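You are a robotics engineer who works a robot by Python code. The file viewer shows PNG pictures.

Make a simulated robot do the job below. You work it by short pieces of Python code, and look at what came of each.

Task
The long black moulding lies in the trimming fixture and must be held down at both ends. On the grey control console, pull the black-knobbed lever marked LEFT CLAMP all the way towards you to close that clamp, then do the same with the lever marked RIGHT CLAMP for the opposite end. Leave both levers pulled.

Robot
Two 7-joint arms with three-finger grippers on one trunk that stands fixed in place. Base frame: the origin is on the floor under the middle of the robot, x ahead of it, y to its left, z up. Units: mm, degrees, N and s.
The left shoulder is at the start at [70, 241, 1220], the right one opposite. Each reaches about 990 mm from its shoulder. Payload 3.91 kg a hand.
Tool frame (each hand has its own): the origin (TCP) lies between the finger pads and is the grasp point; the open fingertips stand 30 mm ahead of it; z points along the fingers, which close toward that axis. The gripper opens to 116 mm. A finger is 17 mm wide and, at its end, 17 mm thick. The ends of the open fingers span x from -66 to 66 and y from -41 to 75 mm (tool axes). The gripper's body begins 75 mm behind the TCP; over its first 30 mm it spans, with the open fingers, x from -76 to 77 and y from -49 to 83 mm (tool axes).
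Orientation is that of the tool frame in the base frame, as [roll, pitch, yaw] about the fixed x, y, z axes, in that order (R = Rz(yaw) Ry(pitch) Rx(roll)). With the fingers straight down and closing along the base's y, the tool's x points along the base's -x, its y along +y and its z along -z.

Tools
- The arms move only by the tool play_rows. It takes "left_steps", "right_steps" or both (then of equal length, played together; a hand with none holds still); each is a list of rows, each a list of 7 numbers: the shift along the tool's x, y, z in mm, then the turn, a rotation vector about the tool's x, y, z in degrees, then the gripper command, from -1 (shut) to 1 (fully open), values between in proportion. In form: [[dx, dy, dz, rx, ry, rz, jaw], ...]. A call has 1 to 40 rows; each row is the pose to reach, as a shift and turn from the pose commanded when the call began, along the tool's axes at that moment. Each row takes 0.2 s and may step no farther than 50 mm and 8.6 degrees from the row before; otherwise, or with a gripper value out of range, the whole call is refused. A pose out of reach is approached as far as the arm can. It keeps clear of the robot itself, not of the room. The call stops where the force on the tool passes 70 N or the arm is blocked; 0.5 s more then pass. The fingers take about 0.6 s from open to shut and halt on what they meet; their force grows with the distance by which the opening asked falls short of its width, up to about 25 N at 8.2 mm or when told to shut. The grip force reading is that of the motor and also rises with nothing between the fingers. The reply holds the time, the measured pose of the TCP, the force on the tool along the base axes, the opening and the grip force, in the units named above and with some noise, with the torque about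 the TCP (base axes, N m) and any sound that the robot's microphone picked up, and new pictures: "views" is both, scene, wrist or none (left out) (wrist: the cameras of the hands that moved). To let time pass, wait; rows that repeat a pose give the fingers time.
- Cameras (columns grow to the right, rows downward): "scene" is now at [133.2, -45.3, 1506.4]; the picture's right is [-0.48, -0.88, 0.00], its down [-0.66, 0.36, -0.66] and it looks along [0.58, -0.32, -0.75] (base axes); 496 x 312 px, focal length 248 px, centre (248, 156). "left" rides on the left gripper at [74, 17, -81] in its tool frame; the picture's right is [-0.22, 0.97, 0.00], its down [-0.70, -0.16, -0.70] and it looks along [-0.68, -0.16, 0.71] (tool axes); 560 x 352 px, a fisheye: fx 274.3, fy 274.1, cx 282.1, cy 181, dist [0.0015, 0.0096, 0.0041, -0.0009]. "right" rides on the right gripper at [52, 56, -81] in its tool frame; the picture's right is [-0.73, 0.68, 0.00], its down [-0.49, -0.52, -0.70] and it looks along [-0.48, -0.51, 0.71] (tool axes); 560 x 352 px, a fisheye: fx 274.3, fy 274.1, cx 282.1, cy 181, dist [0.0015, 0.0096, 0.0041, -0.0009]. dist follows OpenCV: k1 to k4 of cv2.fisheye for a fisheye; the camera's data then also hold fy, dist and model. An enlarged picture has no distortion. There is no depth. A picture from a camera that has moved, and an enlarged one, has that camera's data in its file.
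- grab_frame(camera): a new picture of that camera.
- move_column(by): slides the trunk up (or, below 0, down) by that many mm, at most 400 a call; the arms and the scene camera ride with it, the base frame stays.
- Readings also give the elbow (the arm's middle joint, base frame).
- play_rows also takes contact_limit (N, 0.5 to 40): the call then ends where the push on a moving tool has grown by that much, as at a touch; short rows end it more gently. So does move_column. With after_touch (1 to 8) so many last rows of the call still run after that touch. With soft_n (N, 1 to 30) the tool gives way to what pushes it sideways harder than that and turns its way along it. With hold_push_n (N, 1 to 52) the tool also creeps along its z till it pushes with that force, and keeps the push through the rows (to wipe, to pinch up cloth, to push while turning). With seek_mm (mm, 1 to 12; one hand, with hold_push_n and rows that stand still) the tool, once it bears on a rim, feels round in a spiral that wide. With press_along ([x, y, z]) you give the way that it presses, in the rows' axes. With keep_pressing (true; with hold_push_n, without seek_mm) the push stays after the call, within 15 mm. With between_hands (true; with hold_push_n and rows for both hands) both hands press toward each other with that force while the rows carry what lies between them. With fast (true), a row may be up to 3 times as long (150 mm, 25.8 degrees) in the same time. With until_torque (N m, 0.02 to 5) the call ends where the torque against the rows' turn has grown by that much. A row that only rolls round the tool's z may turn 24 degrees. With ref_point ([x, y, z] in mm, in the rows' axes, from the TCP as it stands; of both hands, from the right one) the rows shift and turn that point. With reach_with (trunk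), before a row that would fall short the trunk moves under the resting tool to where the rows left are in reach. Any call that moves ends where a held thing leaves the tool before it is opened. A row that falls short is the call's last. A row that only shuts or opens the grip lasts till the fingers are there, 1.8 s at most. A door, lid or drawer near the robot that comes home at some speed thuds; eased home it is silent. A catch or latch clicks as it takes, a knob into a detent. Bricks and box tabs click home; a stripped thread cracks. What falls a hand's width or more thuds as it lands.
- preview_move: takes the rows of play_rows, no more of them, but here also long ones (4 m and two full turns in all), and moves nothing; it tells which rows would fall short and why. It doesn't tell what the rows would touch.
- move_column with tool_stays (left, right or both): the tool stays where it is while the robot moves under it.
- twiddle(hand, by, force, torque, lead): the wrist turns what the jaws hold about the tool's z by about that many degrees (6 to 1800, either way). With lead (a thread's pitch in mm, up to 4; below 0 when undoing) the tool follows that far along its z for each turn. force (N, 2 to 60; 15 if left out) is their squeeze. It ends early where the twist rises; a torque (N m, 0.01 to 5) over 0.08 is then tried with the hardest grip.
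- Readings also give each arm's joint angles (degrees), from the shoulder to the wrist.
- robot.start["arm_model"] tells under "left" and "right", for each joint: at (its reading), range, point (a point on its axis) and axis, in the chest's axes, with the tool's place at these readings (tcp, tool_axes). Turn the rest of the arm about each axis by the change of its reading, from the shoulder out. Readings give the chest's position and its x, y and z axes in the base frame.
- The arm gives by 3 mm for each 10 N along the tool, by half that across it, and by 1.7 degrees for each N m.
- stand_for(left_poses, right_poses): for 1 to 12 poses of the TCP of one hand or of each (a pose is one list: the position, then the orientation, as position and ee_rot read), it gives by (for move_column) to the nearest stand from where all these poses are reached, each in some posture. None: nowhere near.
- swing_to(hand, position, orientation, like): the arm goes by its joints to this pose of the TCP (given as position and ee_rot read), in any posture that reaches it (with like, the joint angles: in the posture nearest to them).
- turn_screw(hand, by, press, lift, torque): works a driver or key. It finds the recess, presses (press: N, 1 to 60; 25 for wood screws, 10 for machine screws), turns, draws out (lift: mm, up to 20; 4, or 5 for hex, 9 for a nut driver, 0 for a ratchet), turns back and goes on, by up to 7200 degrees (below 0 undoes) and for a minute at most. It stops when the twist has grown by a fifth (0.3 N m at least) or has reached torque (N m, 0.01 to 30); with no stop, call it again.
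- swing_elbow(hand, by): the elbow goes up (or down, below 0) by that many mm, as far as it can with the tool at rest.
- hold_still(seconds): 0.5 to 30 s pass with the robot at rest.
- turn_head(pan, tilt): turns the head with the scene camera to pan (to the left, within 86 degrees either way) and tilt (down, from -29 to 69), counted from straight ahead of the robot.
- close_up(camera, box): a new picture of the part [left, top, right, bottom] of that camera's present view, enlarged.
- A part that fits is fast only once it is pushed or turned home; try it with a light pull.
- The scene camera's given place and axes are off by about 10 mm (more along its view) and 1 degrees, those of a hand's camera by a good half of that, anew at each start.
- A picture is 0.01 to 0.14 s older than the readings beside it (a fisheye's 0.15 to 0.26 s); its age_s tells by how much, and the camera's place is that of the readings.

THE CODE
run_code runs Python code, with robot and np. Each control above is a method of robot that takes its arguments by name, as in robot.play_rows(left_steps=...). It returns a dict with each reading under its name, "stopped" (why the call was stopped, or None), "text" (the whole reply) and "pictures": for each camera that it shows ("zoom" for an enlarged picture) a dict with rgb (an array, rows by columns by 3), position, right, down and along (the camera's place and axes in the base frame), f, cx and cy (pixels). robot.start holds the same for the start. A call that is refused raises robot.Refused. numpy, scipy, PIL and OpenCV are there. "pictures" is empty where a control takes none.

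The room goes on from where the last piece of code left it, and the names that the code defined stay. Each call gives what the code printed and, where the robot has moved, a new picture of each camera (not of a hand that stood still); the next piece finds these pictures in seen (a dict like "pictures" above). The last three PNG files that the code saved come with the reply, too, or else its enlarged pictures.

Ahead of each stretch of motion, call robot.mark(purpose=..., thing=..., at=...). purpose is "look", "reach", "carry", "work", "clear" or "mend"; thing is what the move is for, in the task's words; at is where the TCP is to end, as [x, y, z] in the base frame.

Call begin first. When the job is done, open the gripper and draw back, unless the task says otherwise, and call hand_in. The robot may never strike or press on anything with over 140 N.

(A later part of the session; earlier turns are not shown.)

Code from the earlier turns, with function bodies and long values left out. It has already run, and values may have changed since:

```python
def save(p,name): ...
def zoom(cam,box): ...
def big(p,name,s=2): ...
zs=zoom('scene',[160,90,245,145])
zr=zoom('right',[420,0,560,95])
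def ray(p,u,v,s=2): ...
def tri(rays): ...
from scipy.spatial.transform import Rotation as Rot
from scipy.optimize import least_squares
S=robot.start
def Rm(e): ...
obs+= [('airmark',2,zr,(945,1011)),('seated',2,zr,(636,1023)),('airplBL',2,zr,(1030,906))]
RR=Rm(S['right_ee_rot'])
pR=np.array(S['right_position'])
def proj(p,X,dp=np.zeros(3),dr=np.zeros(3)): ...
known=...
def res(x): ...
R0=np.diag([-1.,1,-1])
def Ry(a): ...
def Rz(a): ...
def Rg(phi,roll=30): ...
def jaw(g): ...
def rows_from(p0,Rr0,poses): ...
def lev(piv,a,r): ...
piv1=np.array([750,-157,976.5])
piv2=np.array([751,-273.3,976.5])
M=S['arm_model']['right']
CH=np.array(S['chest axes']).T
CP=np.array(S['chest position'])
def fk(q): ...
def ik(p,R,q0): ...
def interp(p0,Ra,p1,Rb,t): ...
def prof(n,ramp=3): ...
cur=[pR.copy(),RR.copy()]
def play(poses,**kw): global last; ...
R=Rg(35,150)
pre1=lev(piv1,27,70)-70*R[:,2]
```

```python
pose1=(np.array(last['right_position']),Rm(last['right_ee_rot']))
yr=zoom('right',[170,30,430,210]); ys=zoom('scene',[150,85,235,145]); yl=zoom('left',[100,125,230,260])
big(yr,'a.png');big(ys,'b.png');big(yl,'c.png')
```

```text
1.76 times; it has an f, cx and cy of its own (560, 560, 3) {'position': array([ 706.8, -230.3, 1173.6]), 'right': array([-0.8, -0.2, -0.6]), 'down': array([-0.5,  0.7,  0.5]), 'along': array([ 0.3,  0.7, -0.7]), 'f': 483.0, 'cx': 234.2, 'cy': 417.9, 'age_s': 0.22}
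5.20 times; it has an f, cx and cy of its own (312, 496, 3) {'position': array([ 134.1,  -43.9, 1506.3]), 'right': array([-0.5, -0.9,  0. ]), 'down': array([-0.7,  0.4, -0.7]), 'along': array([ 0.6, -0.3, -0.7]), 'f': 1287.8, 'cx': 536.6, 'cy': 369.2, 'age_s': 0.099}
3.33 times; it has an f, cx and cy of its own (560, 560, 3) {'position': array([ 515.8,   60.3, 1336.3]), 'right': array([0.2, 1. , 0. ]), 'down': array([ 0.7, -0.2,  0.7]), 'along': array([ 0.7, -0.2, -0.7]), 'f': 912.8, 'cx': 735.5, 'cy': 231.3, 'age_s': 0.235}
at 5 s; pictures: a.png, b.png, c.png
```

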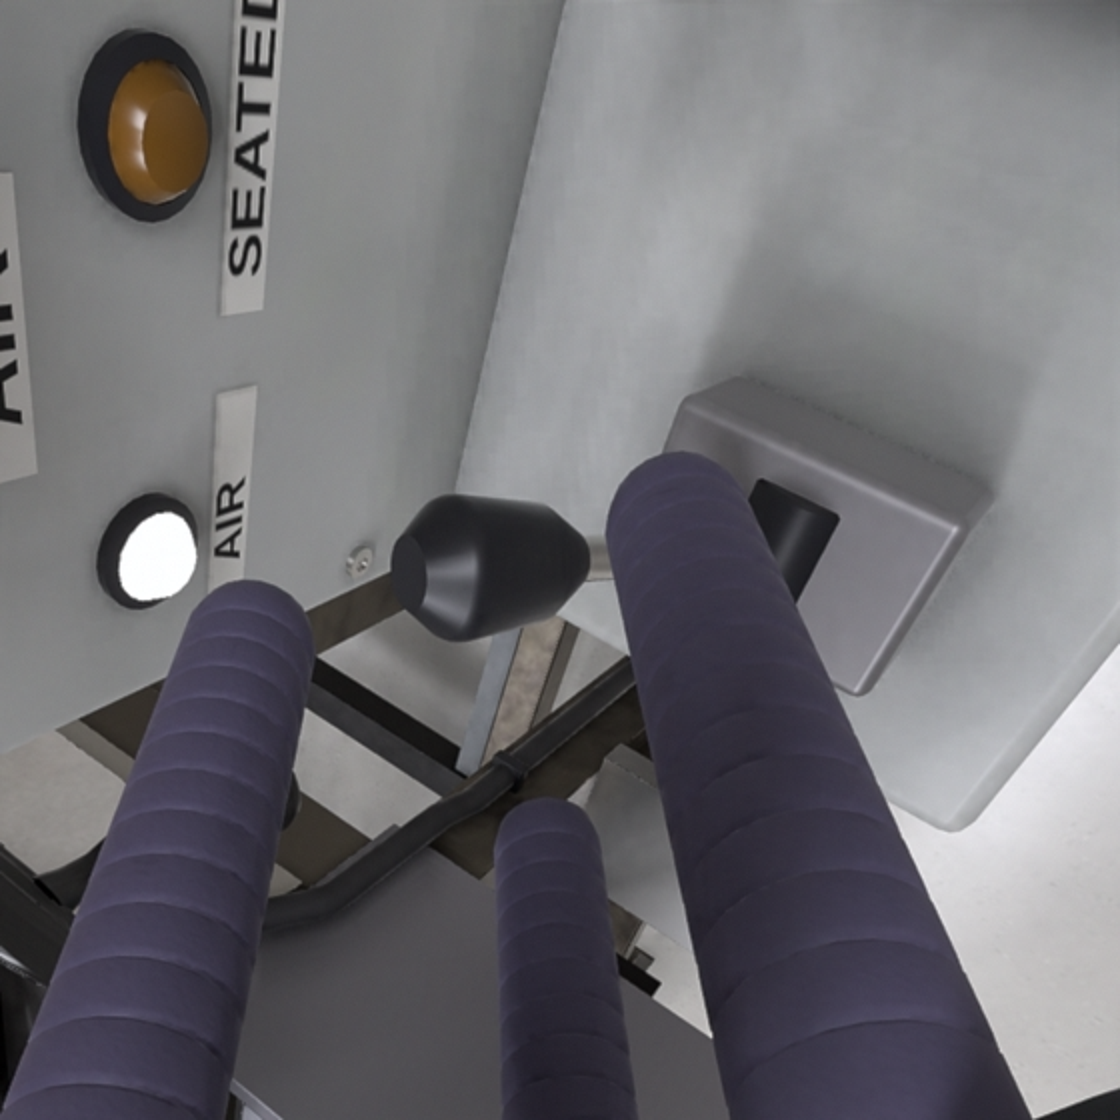

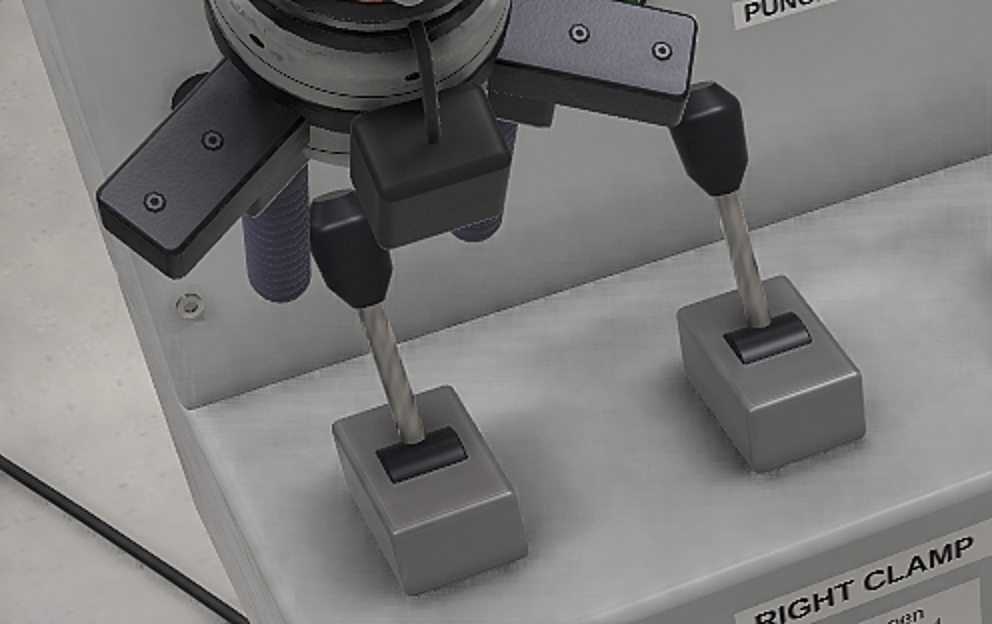

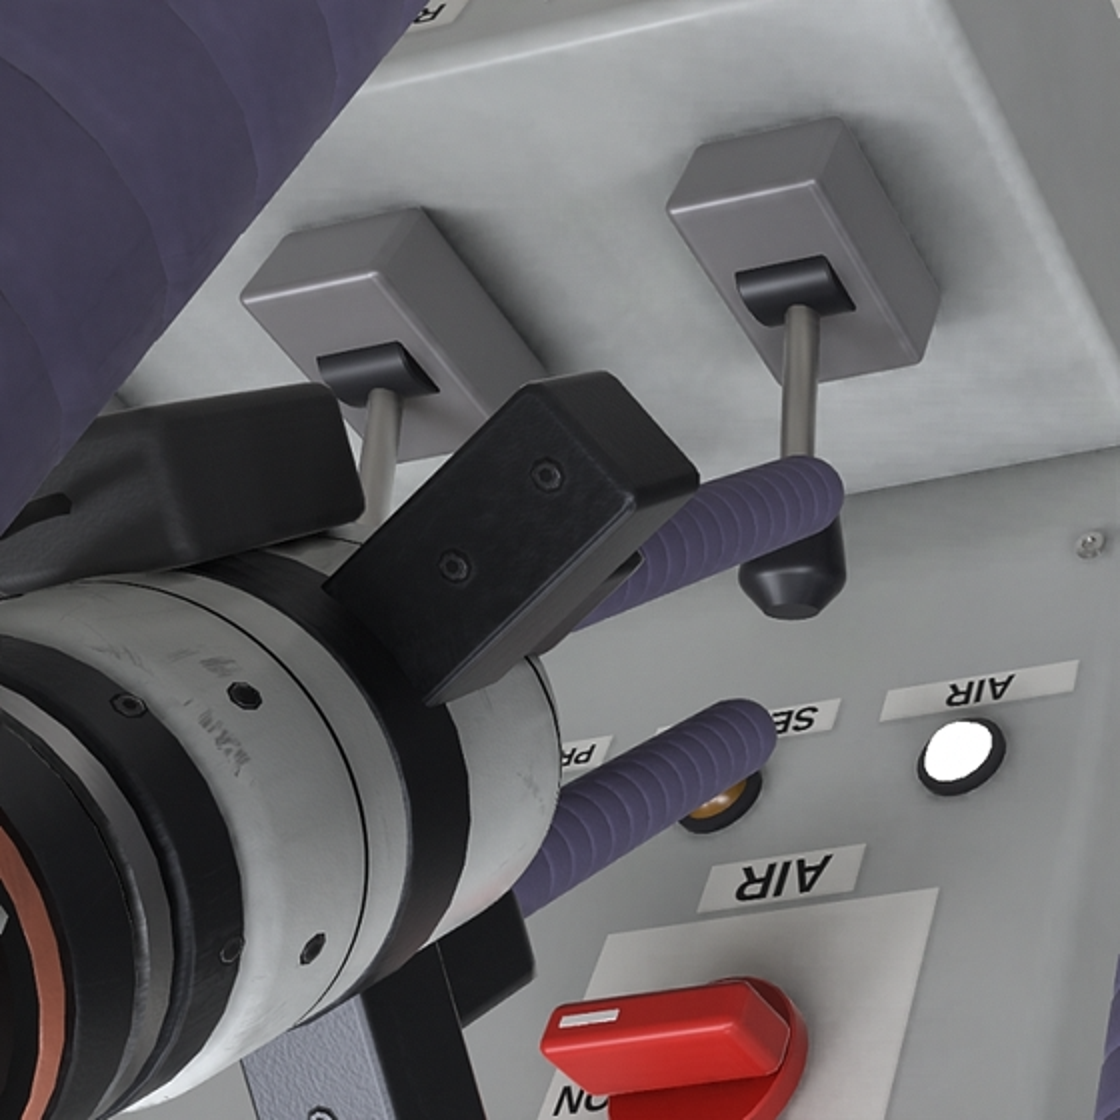

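```python
def projc(p,X,c):
    B=np.array([p['right'],p['down'],p['along']]).T
    return proj(p,X,B@c[:3],B@c[3:])
def tips(pose,g):
    r=g/2+8.5
    return [pose[0]+pose[1]@np.array([r*np.cos(a),r*np.sin(a),21.5]) for a in np.radians([90,330,210])]
tA,tB,tC=tips(pose1,47.8)
obs=[o for o in obs if not (o[0] in('top1','top2','deskFL') and o[2] is zr)]
obs+=[('top1',2,yr,(409,571)),('h1FR',2,yr,(957,527)),('h1FL',2,yr,(860,692)),('h1BR',2,yr,(685,403)),('air',2,yr,(152,553)),('seated',2,yr,(153,130)),('deskFL',2,yr,(955,825)),
('screw',2,yr,(361,562)),('screw',1,yl,(1090,543)),('screw',0,ys,(190,306)),('screw',0,zs,(45,278)),('top1',1,yl,(794,611))]
known2=known+[(2,yr,tA,(680,527),4),(2,yr,tB,(248,643),4),(2,yr,tC,(547,851),4),(1,yl,tC,(803,495),3),(1,yl,tB,(735,738),3),(0,ys,tC,(279,270),3),(0,ys,tA,(476,212),3)]
for c,p,Xk,uv,s in known2[6:]: print(proj(p,Xk),uv)
names=sorted({o[0] for o in obs})
X0=np.array([tri([ray(o[2],*o[3]) for o in obs if o[0]==n])[0] for n in names])
def res(x):
    C=x[:18].reshape(3,6);X=x[18:].reshape(-1,3);r=[]
    for n,c,p,uv in obs: r+=list((projc(p,X[names.index(n)],C[c])-uv)/2.5)
    for c,p,Xk,uv,s in known2: r+=list((projc(p,Xk,C[c])-uv)/s)
    for c,(a,b) in enumerate([(8,.7),(4,.45),(4,.45)]): r+=list(C[c,:3]/a)+list(C[c,3:]/b)
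    return np.array(r)
sol=least_squares(res,np.r_[np.zeros(18),X0.ravel()],loss='soft_l1')
CAM=sol.x[:18].reshape(3,6);print(CAM,np.sqrt(np.mean(sol.fun**2)))
P=dict(zip(names,sol.x[18:].reshape(-1,3)))
for n in names: print(n,P[n],[np.round(np.linalg.norm(projc(o[2],P[n],CAM[o[1]])-o[3]),1).item() for o in obs if o[0]==n])
for c,p,Xk,uv,s in known2: print(projc(p,Xk,CAM[c])-uv)
for k in '12':
    d=P['top'+k]-P['stem'+k];print(np.degrees(np.arctan2(d[0],d[2])),np.linalg.norm(d))
```

```text
[661.9 534.3] (680, 527)
[217.6 656.5] (248, 643)
[530.3 866.8] (547, 851)
[809.9 464.8] (803, 495)
[741.5 711.8] (735, 738)
[281.4 230.2] (279, 270)
[476.1 170.1] (476, 212)
[[ 3.9  1.9 -2.9  1.  -0.2  0. ]
 [ 1.8 -1.8 -6.4  0.7  0.3  0.2]
 [-3.5  2.6 -5.1  0.   0.2  0.2]] 0.5034770788205377
air [ 830.5 -134.7 1067.5] [1.1, 0.9, 2.4, 2.2]
airmark [ 802.9 -187.5 1146. ] [0.5, 0.7, 0.7]
airplBL [ 833.6 -133.  1103.7] [1.0, 0.8, 0.1]
airplTL [ 832.9 -132.9 1187.4] [0.6, 0.6]
airplTR [ 833.1 -216.3 1187.3] [0.3, 0.3]
atend [ 831.7 -458.7 1067.4] [0.7, 0.2, 0.3]
belton [ 831.5 -393.9 1067.6] [0.3, 0.3, 0.2]
deskFL [ 681.1 -104.4  959.1] [0.8, 1.0]
estop [ 800.4 -374.1 1161.8] [0.3, 0.3]
gauge [ 814.7 -174.1 1270.8] [0.2, 0.2]
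h1BL [ 771.1 -135.9  988.4] [1.0, 2.0, 1.9]
h1BR [ 771.1 -173.3  988.5] [2.0, 1.8, 2.5]
h1FL [ 714.7 -136.8  988.4] [2.0, 2.0, 2.5, 2.6]
h1FR [ 715.1 -173.5  988.3] [1.9, 1.1, 2.4, 1.9]
h2BL [ 771.9 -251.1  988.2] [1.6, 1.5, 0.5]
h2FL [ 714.9 -251.   988.7] [1.8, 2.1, 1.1]
h2FR [ 715.3 -288.2  988.3] [1.5, 1.1, 1.5]
neck1 [ 766.4 -155.2 1029.7] [1.3, 0.9, 5.5]
neck2 [ 766.6 -269.6 1030.6] [0.6, 0.2, 1.3]
regmark [ 801.8 -295.5 1271.2] [0.0, 0.0]
screw [ 831.3 -111.7 1001. ] [0.8, 0.7, 0.6, 0.9]
seated [ 830.8 -199.7 1067.6] [0.6, 0.4, 1.1, 0.6]
spdTL [ 832.3 -462.8 1196.4] [2.1, 0.8]
spdmark [ 801.4 -498.  1171.1] [1.9, 0.8]
start [ 824.1 -384.  1270.9] [0.3, 0.2]
stem1 [ 747.  -154.6  992. ] [2.7, 2.2, 7.5]
stem2 [ 747.7 -269.4  992. ] [1.9, 1.9, 4.4]
top1 [ 780.3 -154.7 1060.6] [1.0, 0.8, 0.6, 1.1]
top2 [ 780.9 -269.9 1060.7] [0.5, 0.4]
top3 [ 781.  -390.4 1058.7] [2.0, 1.0, 0.4]
top4 [ 778.1 -504.  1061.5] [2.1, 1.0]
tripped [ 829.6 -522.2 1069.7] [0.2, 0.1]
[ 1.1 -1.2]
[ 1.8 -1. ]
[1.4 0.1]
[-1.7  3.1]
[1.  0.1]
[-0.8  0.8]
[-2.2 -1.6]
[2.  1.4]
[-0.2 -1.9]
[-0.4  1.4]
[-0.4  2.2]
[1.2 1.5]
[-2.3  0. ]
25.932697534018416 76.18431675944262
25.785089867734083 76.22211193423655
at 5 s; pictures: none, as the robot has not moved
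```

```python
piv1=np.array([743,-154.8,983.8]);piv2=np.array([743.5,-269.7,983.8]);A0=25.9
RG=Rg(38,150);g1=lev(piv1,A0,74)-5*RG[:,2]
robot.mark(purpose='reach',thing='LEFT CLAMP lever',at=list(map(float,g1)))
r=play([(*interp(cur[0],cur[1],g1,RG,t),jaw(48-8*min(1,2*t))) for t in prof(6)])
yr2=zoom('right',[170,60,430,260]); yl2=zoom('left',[120,125,230,235])
big(yr2,'a.png');big(yl2,'b.png')
```

```text
t: 6.7
right_position: [772.2, -154.5, 1056.9]
right_ee_rot: [-158.4, -32.3, -36.5]
right_force: [-0.7, 1.0, 0.6]
right_wrist_torque: [0.02, 0.0, 0.03]
right_finger_gap: 39.6
right_grasp_force: 0.0
right_joint angles: [111.5, 35.9, 63.5, 94.2, 52.6, 65.7, 79.9]
right_elbow: [369.3, -433.7, 1322.1]
right joints allow a turn about the tool's z of: [140.0, -260.0]
chest position: [6.4, -1.1, 1218.9]
aim [ 772.2 -154.8 1054.3] rot err [ 0.1 -0.2 -0.1]
1.84 times; it has an f, cx and cy of its own (560, 560, 3) {'position': array([ 734.5, -229.8, 1132.1]), 'right': array([-0.8, -0.2, -0.6]), 'down': array([-0.6,  0.7,  0.5]), 'along': array([ 0.3,  0.7, -0.7]), 'f': 504.7, 'cx': 234.6, 'cy': 329.8, 'age_s': 0.197}
4.18 times; it has an f, cx and cy of its own (560, 560, 3) {'position': array([ 515.7,   60.3, 1336.3]), 'right': array([0.2, 1. , 0. ]), 'down': array([ 0.7, -0.2,  0.7]), 'along': array([ 0.7, -0.2, -0.7]), 'f': 1147.3, 'cx': 780.2, 'cy': 284.6, 'age_s': 0.245}
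at 7 s; pictures: scene, right, a.png, b.png
```

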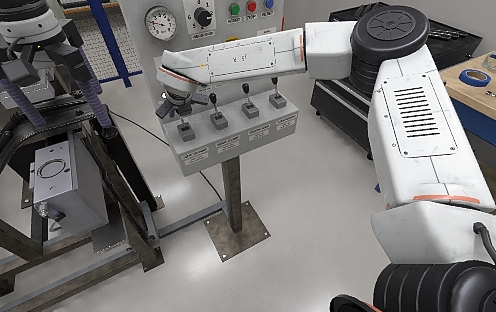

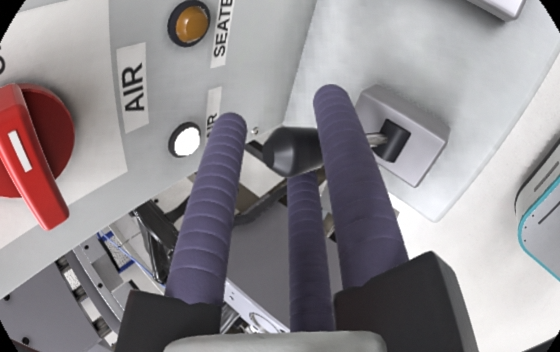

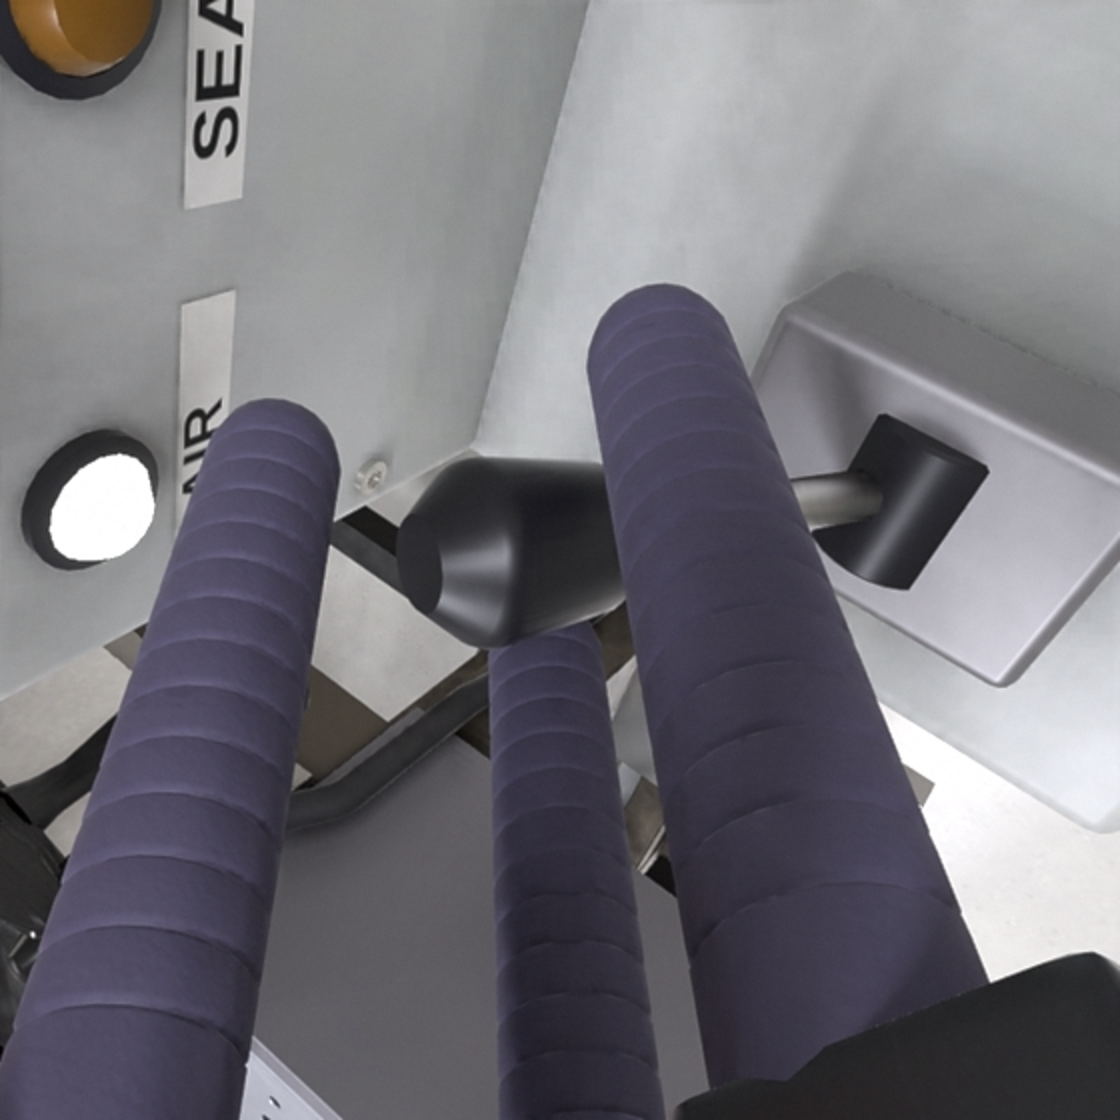

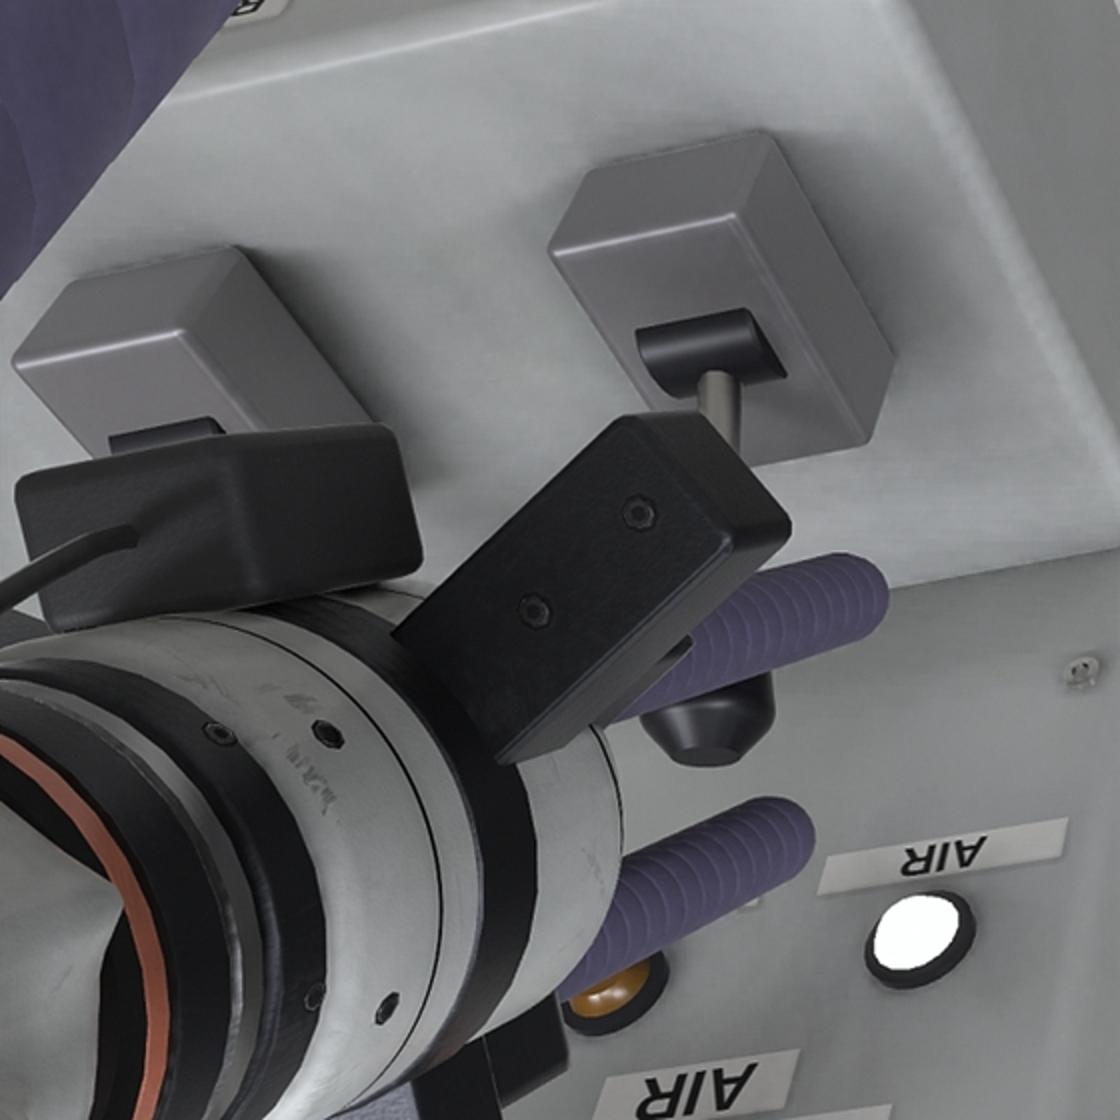

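```python
print(projc(yr2,P['top1'],CAM[2]),'seen (420,563)')
r=play([(cur[0]+np.array([0,0,-1.2]),cur[1],jaw(17))]*2)
```

```text
[422.  591.6] seen (420,563)
t: 7.7
right_position: [771.8, -155.0, 1056.9]
right_ee_rot: [-158.5, -32.7, -36.6]
right_force: [0.3, -1.7, 2.6]
right_wrist_torque: [-0.07, 0.04, 0.05]
right_finger_gap: 25.8
right_grasp_force: 22.7
right_joint angles: [111.6, 35.9, 63.3, 94.5, 51.9, 65.7, 80.5]
right_elbow: [369.3, -433.7, 1322.1]
right joints allow a turn about the tool's z of: [140.0, -260.0]
chest position: [6.1, -1.5, 1219.0]
aim [ 772.2 -154.8 1053.1] rot err [-0.2 -0.5 -0.3]
at 8 s; pictures: scene, right
```

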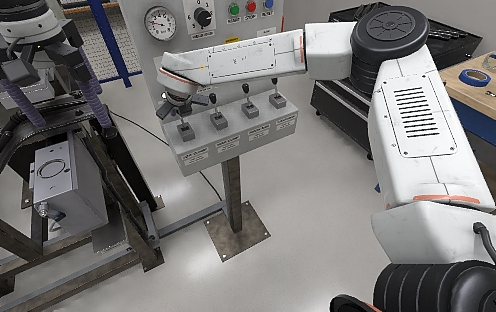

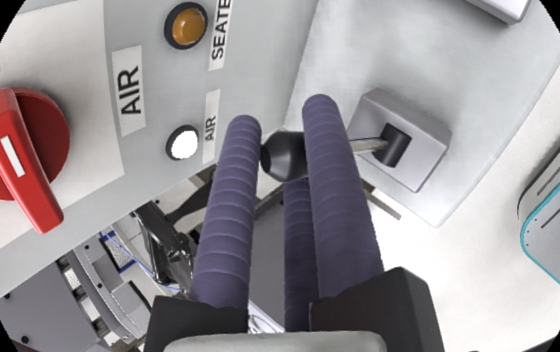

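```python
o={'top1':(420,563),'h1BR':(785,315),'h1FL':(1005,685),'screw':(372,477),'air':(97,503)}
s=least_squares(lambda d:np.concatenate([projc(yr2,P[k]+d,CAM[2])-v for k,v in o.items()]),np.zeros(3));print(s.x,s.fun)
yr3=zoom('right',[150,60,460,260]);big(yr3,'a.png')
for k in ['top1','h1BR','h1FL','h1FR','screw','air']: print(k,projc(yr3,P[k],CAM[2]))
fix0=robot.grab_frame(camera='left')['pictures']['left'];big(fix0,'b.png')
```

```text
[ 3.1 -1.2 -2.5] [-2.3 -1.4  4.1 -3.3 -3.6  1.3  2.5  1.3  0.4  2.8]
1.48 times; it has an f, cx and cy of its own (560, 560, 3) {'position': array([ 733.6, -228.9, 1130.8]), 'right': array([-0.8, -0.2, -0.6]), 'down': array([-0.6,  0.7,  0.4]), 'along': array([ 0.3,  0.7, -0.7]), 'f': 405.5, 'cx': 227.8, 'cy': 322.4, 'age_s': 0.228}
top1 [410.1 588.6]
h1BR [717.  381.8]
h1FL [889.4 689.1]
h1FR [1020.4  536.5]
screw [378.  512.3]
air [149.1 537.7]
at 8 s; pictures: a.png, b.png
```

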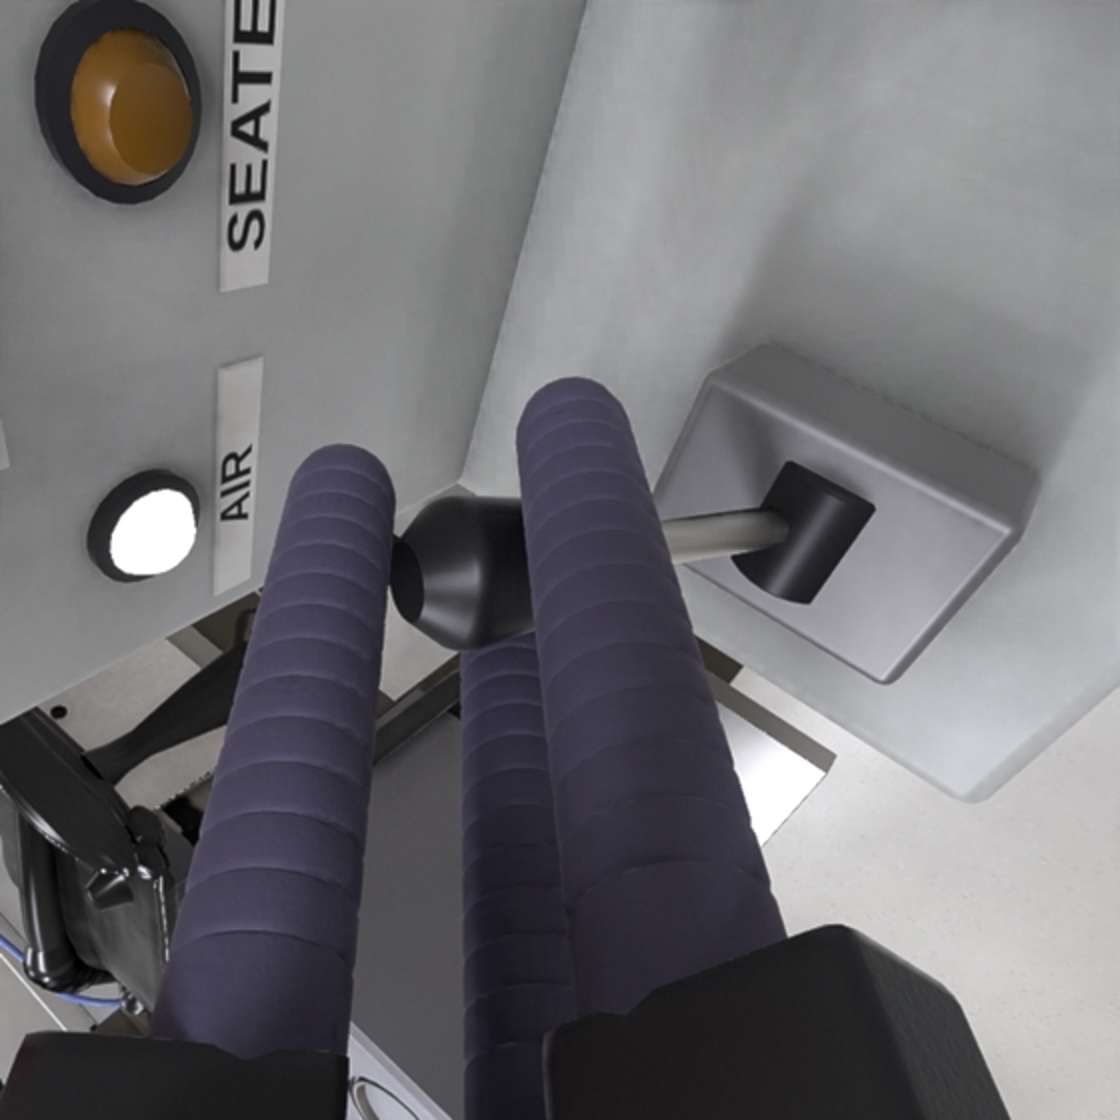

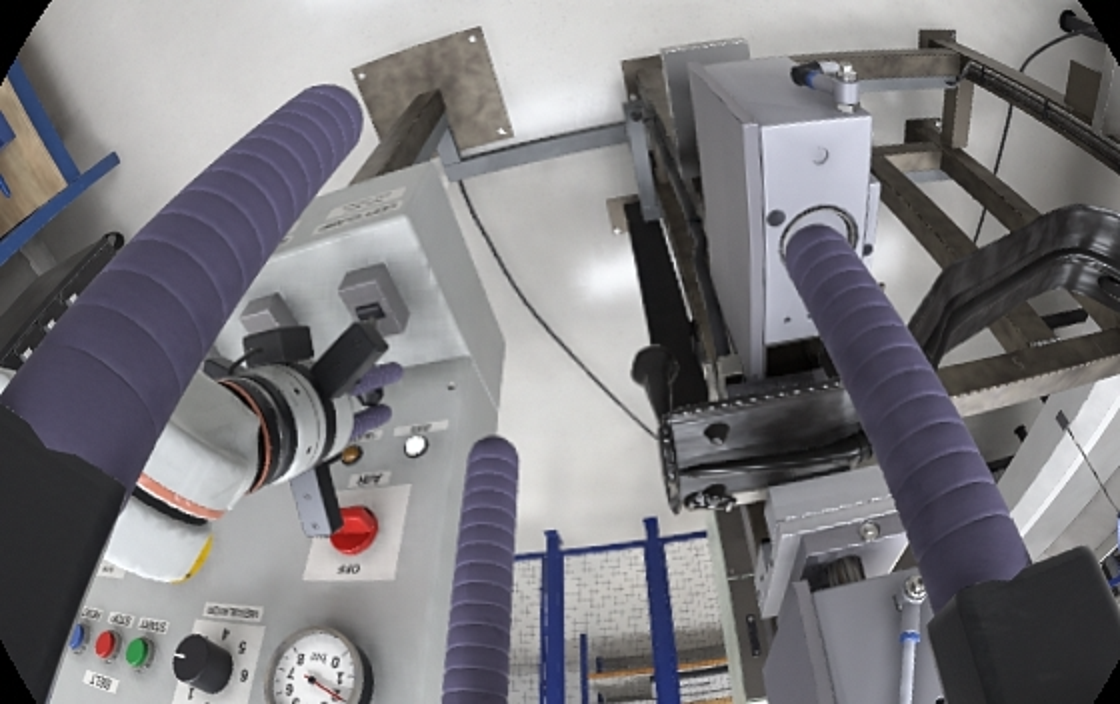

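```python
cur[0]=np.array([771.8,-154.9,1056.4])
def arc(piv,angs,j): return [(piv+Ry(-a)@(cur[0]-piv),Ry(-a)@cur[1],j) for a in angs]
pv=piv1+np.array([.5,0,-.4])
angs=[2,5]+list(np.arange(9,46,4))+[47.5]+list(np.arange(49,58.1,1.0))
poses=arc(pv,angs,jaw(17))
robot.mark(purpose='work',thing='LEFT CLAMP lever',at=list(map(float,arc(pv,[53],0)[0][0])))
r=play(poses,contact_limit=14)
print('turned',Rot.from_matrix(Rm(last['right_ee_rot'])@RG.T).as_rotvec(degrees=True))
yr4=zoom('right',[150,60,460,260]);big(yr4,'a.png')
fix1=robot.grab_frame(camera='left')['pictures']['left'];big(fix1,'b.png')
```

```text
t: 13.3
right_position: [702.6, -155.3, 1047.7]
right_ee_rot: [-78.5, -59.4, -100.2]
right_force: [3.3, -0.7, -1.8]
right_wrist_torque: [0.0, -0.18, -0.05]
right_finger_gap: 25.8
right_grasp_force: 22.2
right_joint angles: [99.2, 40.0, 50.2, 116.5, -52.2, 99.4, 124.2]
right_elbow: [369.9, -459.5, 1247.7]
right joints allow a turn about the tool's z of: [60.0, -210.0]
chest position: [6.7, -1.5, 1218.9]
heard: rip, rip, click, click
stopped in row 23 (right hand): the force on the tool changed by as much as was asked; the commanded pose now lies on the row's line, as far along as the tool got
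aim [ 696.6 -154.9 1046.1] rot err [ 0.1  0.2 -0.3]
turned [ -0.  -57.8  -0.3]
1.48 times; it has an f, cx and cy of its own (560, 560, 3) {'position': array([ 619.3, -228.6, 1057.9]), 'right': array([ 0.1, -0.2, -1. ]), 'down': array([-0.7,  0.7, -0.2]), 'along': array([ 0.7,  0.7, -0.1]), 'f': 405.5, 'cx': 227.8, 'cy': 322.4, 'age_s': 0.203}
at 13 s; pictures: scene, right, a.png, b.png
```

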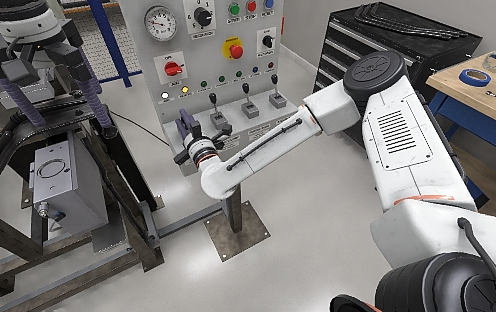

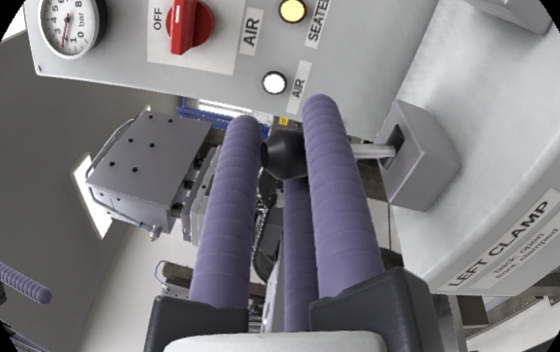

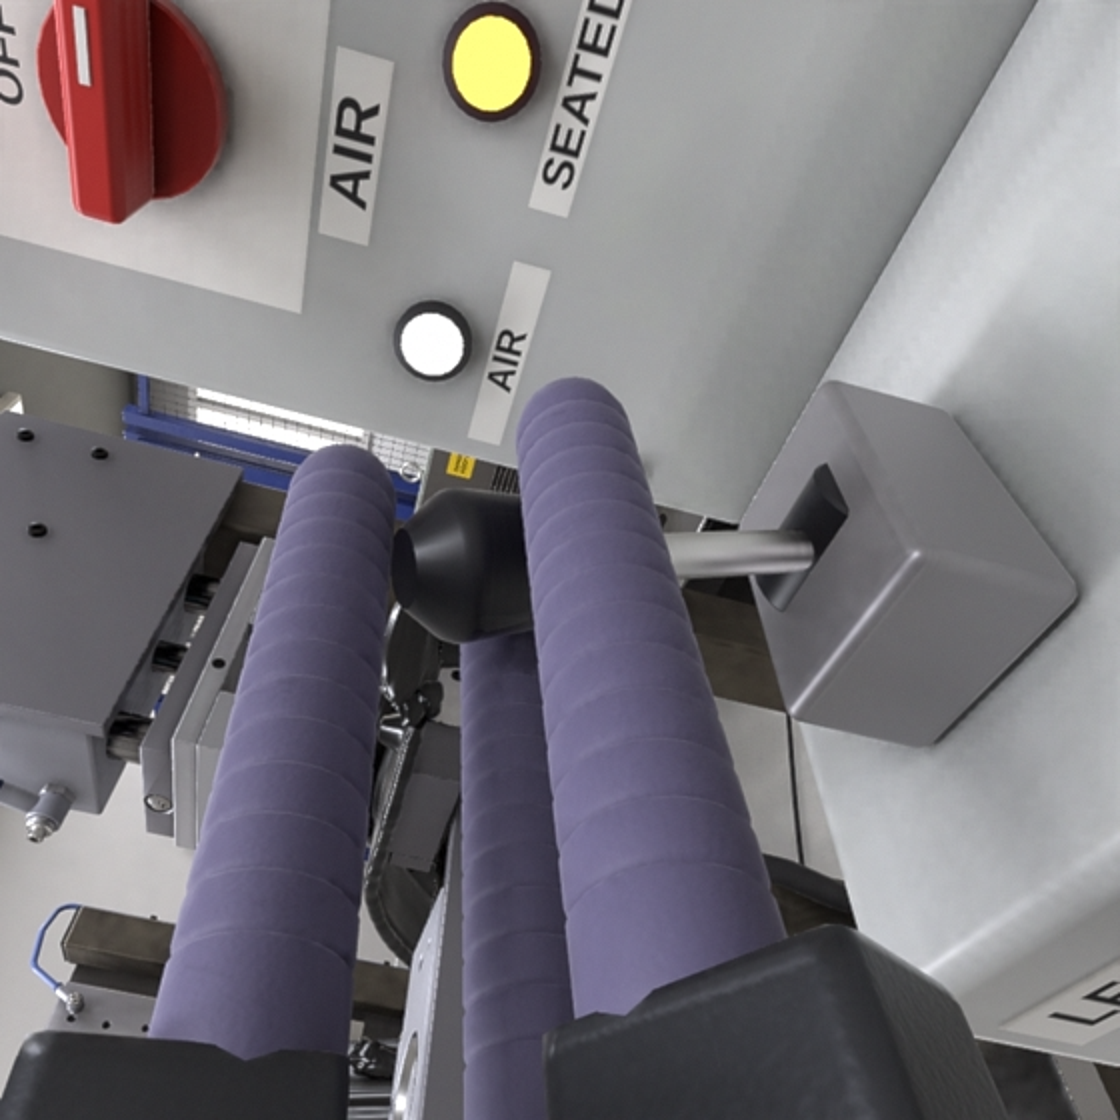

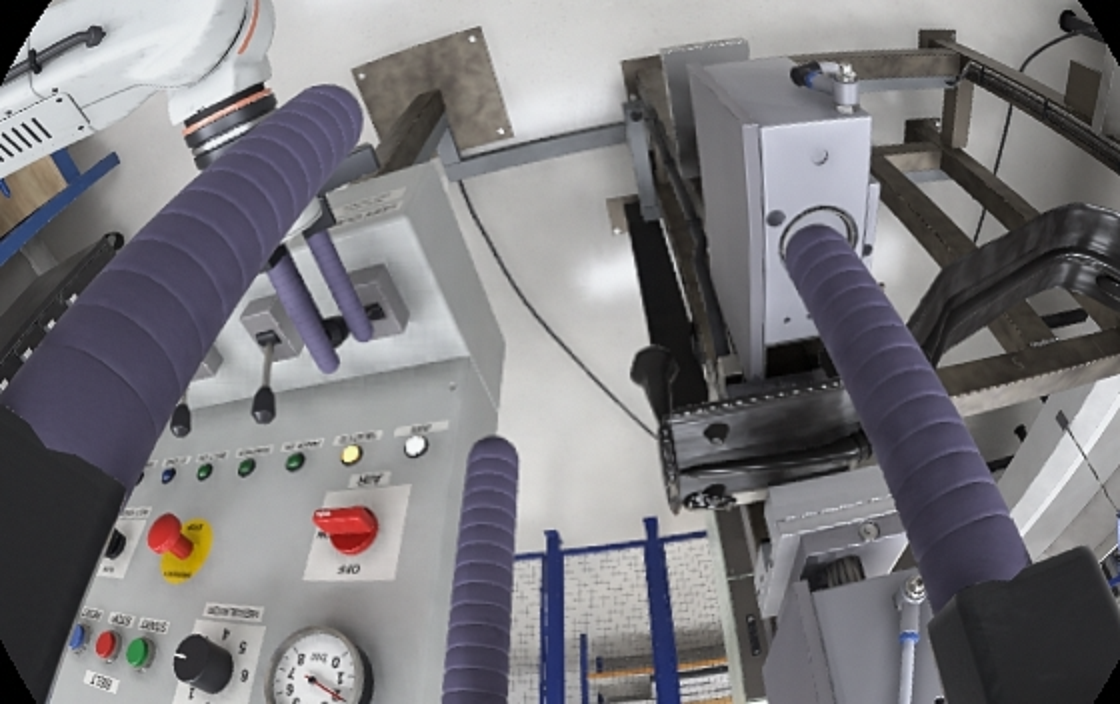

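```python
def angle(p,uv,piv,c):
    s=least_squares(lambda a:projc(p,lev(piv,a[0],85.3),CAM[c])-uv,[-20.]);return s.x[0],s.fun
print(angle(yr4,(404,567),piv1,2))
g2=lev(piv2,A0,74)-5*RG[:,2]+np.array([0,0,1.5])
p0,Ra=cur[0].copy(),cur[1].copy()
from scipy.special import comb
def bez(C,t): n=len(C)-1;return sum(comb(n,i)*t**i*(1-t)**(n-i)*np.array(c,float) for i,c in enumerate(C))
def sm(t,a,b): x=np.clip((t-a)/(b-a),0,1);return x*x*(3-2*x)
pre2=g2-55*RG[:,2]
C=[p0,p0+[-45,0,0],p0+[-80,0,5],p0+[-70,-40,45],pre2-70*RG[:,2],pre2]
path=[(bez(C,t),interp(p0,Ra,pre2,RG,sm(t,.12,.95))[1],jaw(44)) for t in prof(16)]
def clear(p,R,g,piv,a):
    r=g/2+8.5;best=1e9
    L=[(lev(piv,a,s),rr) for s,rr in [(10,4),(20,4),(30,4),(40,4),(50,5),(61,9.7),(69,10.5),(76,11.2)]]
    for an in np.radians([90,210,330]):
        F=np.array([p+R@np.array([r*np.cos(an),r*np.sin(an),z]) for z in np.linspace(-75,21.5,30)])
        for c,rr in L: best=min(best,np.linalg.norm(F-c,axis=1).min()-rr-8.5)
    return round(best,1)
for p,R,j in path: print(p,clear(p,R,44,piv1,-27),clear(p,R,44,piv2,26))
print(robot.preview_move(right_steps=rows_from(p0,Ra,path))['text'])
```

```text
(np.float64(-24.793406152576175), array([-3.5,  1.5]))
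[ 697.3 -155.3 1047.7] 8.0 83.1
[ 687.2 -155.4 1048.1] 8.2 88.3
[ 673.5 -156.4 1049.5] 11.3 95.9
[ 662.1 -158.7 1052.5] 15.4 101.9
[ 653.6 -163.  1057.2] 19.4 105.9
[ 648.4 -169.5 1063.7] 22.3 107.9
[ 646.8 -178.3 1072. ] 24.3 106.7
[ 648.8 -189.2 1081.6] 26.3 103.0
[ 654.4 -202.1 1091.9] 30.1 97.3
[ 663.4 -216.3 1102.1] 36.7 90.3
[ 675.4 -231.  1110.9] 46.1 81.7
[ 689.9 -245.2 1117. ] 56.8 70.2
[ 706.  -257.5 1118.5] 66.7 58.5
[ 722.7 -266.3 1113.4] 73.8 45.8
[ 733.6 -269.3 1105.1] 76.2 35.4
[ 738.9 -269.7 1099.1] 76.6 29.2
every row is in reach
at 13 s; pictures: scene
```

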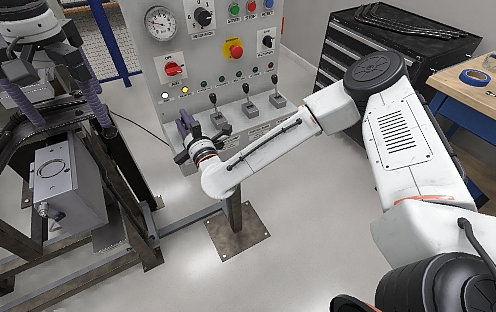

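```python
robot.mark(purpose='clear',thing='LEFT CLAMP lever',at=list(map(float,p0)))
r=play([(p0,Ra,jaw(44))])
assert last['right_finger_gap']>38
robot.mark(purpose='reach',thing='RIGHT CLAMP lever',at=list(map(float,pre2)))
r=play(path)
ys2=zoom('scene',[155,85,245,150]);yl3=zoom('left',[105,125,225,235]);yr5=zoom('right',[170,30,430,210])
big(yr5,'a.png');big(ys2,'b.png');big(yl3,'c.png')
for k in ['top2','h2FL','h2FR']: print(k,projc(yr5,P[k],CAM[2]))
print(projc(ys2,lev(piv1,-25.5,85.3),CAM[0]),projc(yl3,lev(piv1,-25.5,85.3),CAM[1]))
```

```text
t: 14.5
right_position: [701.7, -154.3, 1047.8]
right_ee_rot: [-79.9, -59.7, -98.9]
right_force: [-0.7, -0.4, -0.5]
right_mean force: [0.97, -0.41, -0.42]
right_wrist_torque: [0.01, 0.06, -0.02]
right_finger_gap: 43.5
right_grasp_force: 0.1
right_joint angles: [99.4, 40.0, 50.3, 116.6, -51.1, 98.8, 124.0]
right_elbow: [370.0, -457.5, 1247.8]
right joints allow a turn about the tool's z of: [60.0, -210.0]
chest position: [5.9, -1.2, 1219.0]
aim [ 702.6 -155.3 1047.7] rot err [-0.2  0.7  0.1]
t: 18.0
right_position: [739.4, -267.4, 1098.8]
right_ee_rot: [-159.2, -31.9, -35.5]
right_force: [0.2, 0.3, 1.3]
right_wrist_torque: [0.03, -0.01, 0.02]
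right_finger_gap: 43.5
right_grasp_force: 0.1
right_joint angles: [119.3, 51.6, 61.0, 101.4, 57.8, 66.2, 66.8]
right_elbow: [299.1, -514.3, 1329.8]
right joints allow a turn about the tool's z of: [110.0, -250.0]
chest position: [6.2, -1.7, 1218.7]
aim [ 738.9 -269.7 1099.1] rot err [-0.2  0.5  0.4]
4.80 times; it has an f, cx and cy of its own (312, 496, 3) {'position': array([ 134. ,  -44.5, 1506. ]), 'right': array([-0.5, -0.9,  0. ]), 'down': array([-0.7,  0.4, -0.7]), 'along': array([ 0.6, -0.3, -0.7]), 'f': 1188.7, 'cx': 478.4, 'cy': 340.8, 'age_s': 0.118}
3.70 times; it has an f, cx and cy of its own (560, 560, 3) {'position': array([ 515.8,   60.1, 1336.3]), 'right': array([0.2, 1. , 0. ]), 'down': array([ 0.7, -0.2,  0.7]), 'along': array([ 0.7, -0.2, -0.7]), 'f': 1014.5, 'cx': 774.1, 'cy': 284.3, 'age_s': 0.221}
1.76 times; it has an f, cx and cy of its own (560, 560, 3) {'position': array([ 703.2, -342.2, 1174.6]), 'right': array([-0.8, -0.2, -0.6]), 'down': array([-0.6,  0.7,  0.5]), 'along': array([ 0.3,  0.7, -0.7]), 'f': 483.0, 'cx': 234.2, 'cy': 417.9, 'age_s': 0.206}
top2 [426.6 536.4]
h2FL [876.6 683.4]
h2FR [985.2 511.5]
[348.4 308.5] [600.8 467.6]
at 18 s; pictures: scene, right, a.png, b.png, c.png
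```

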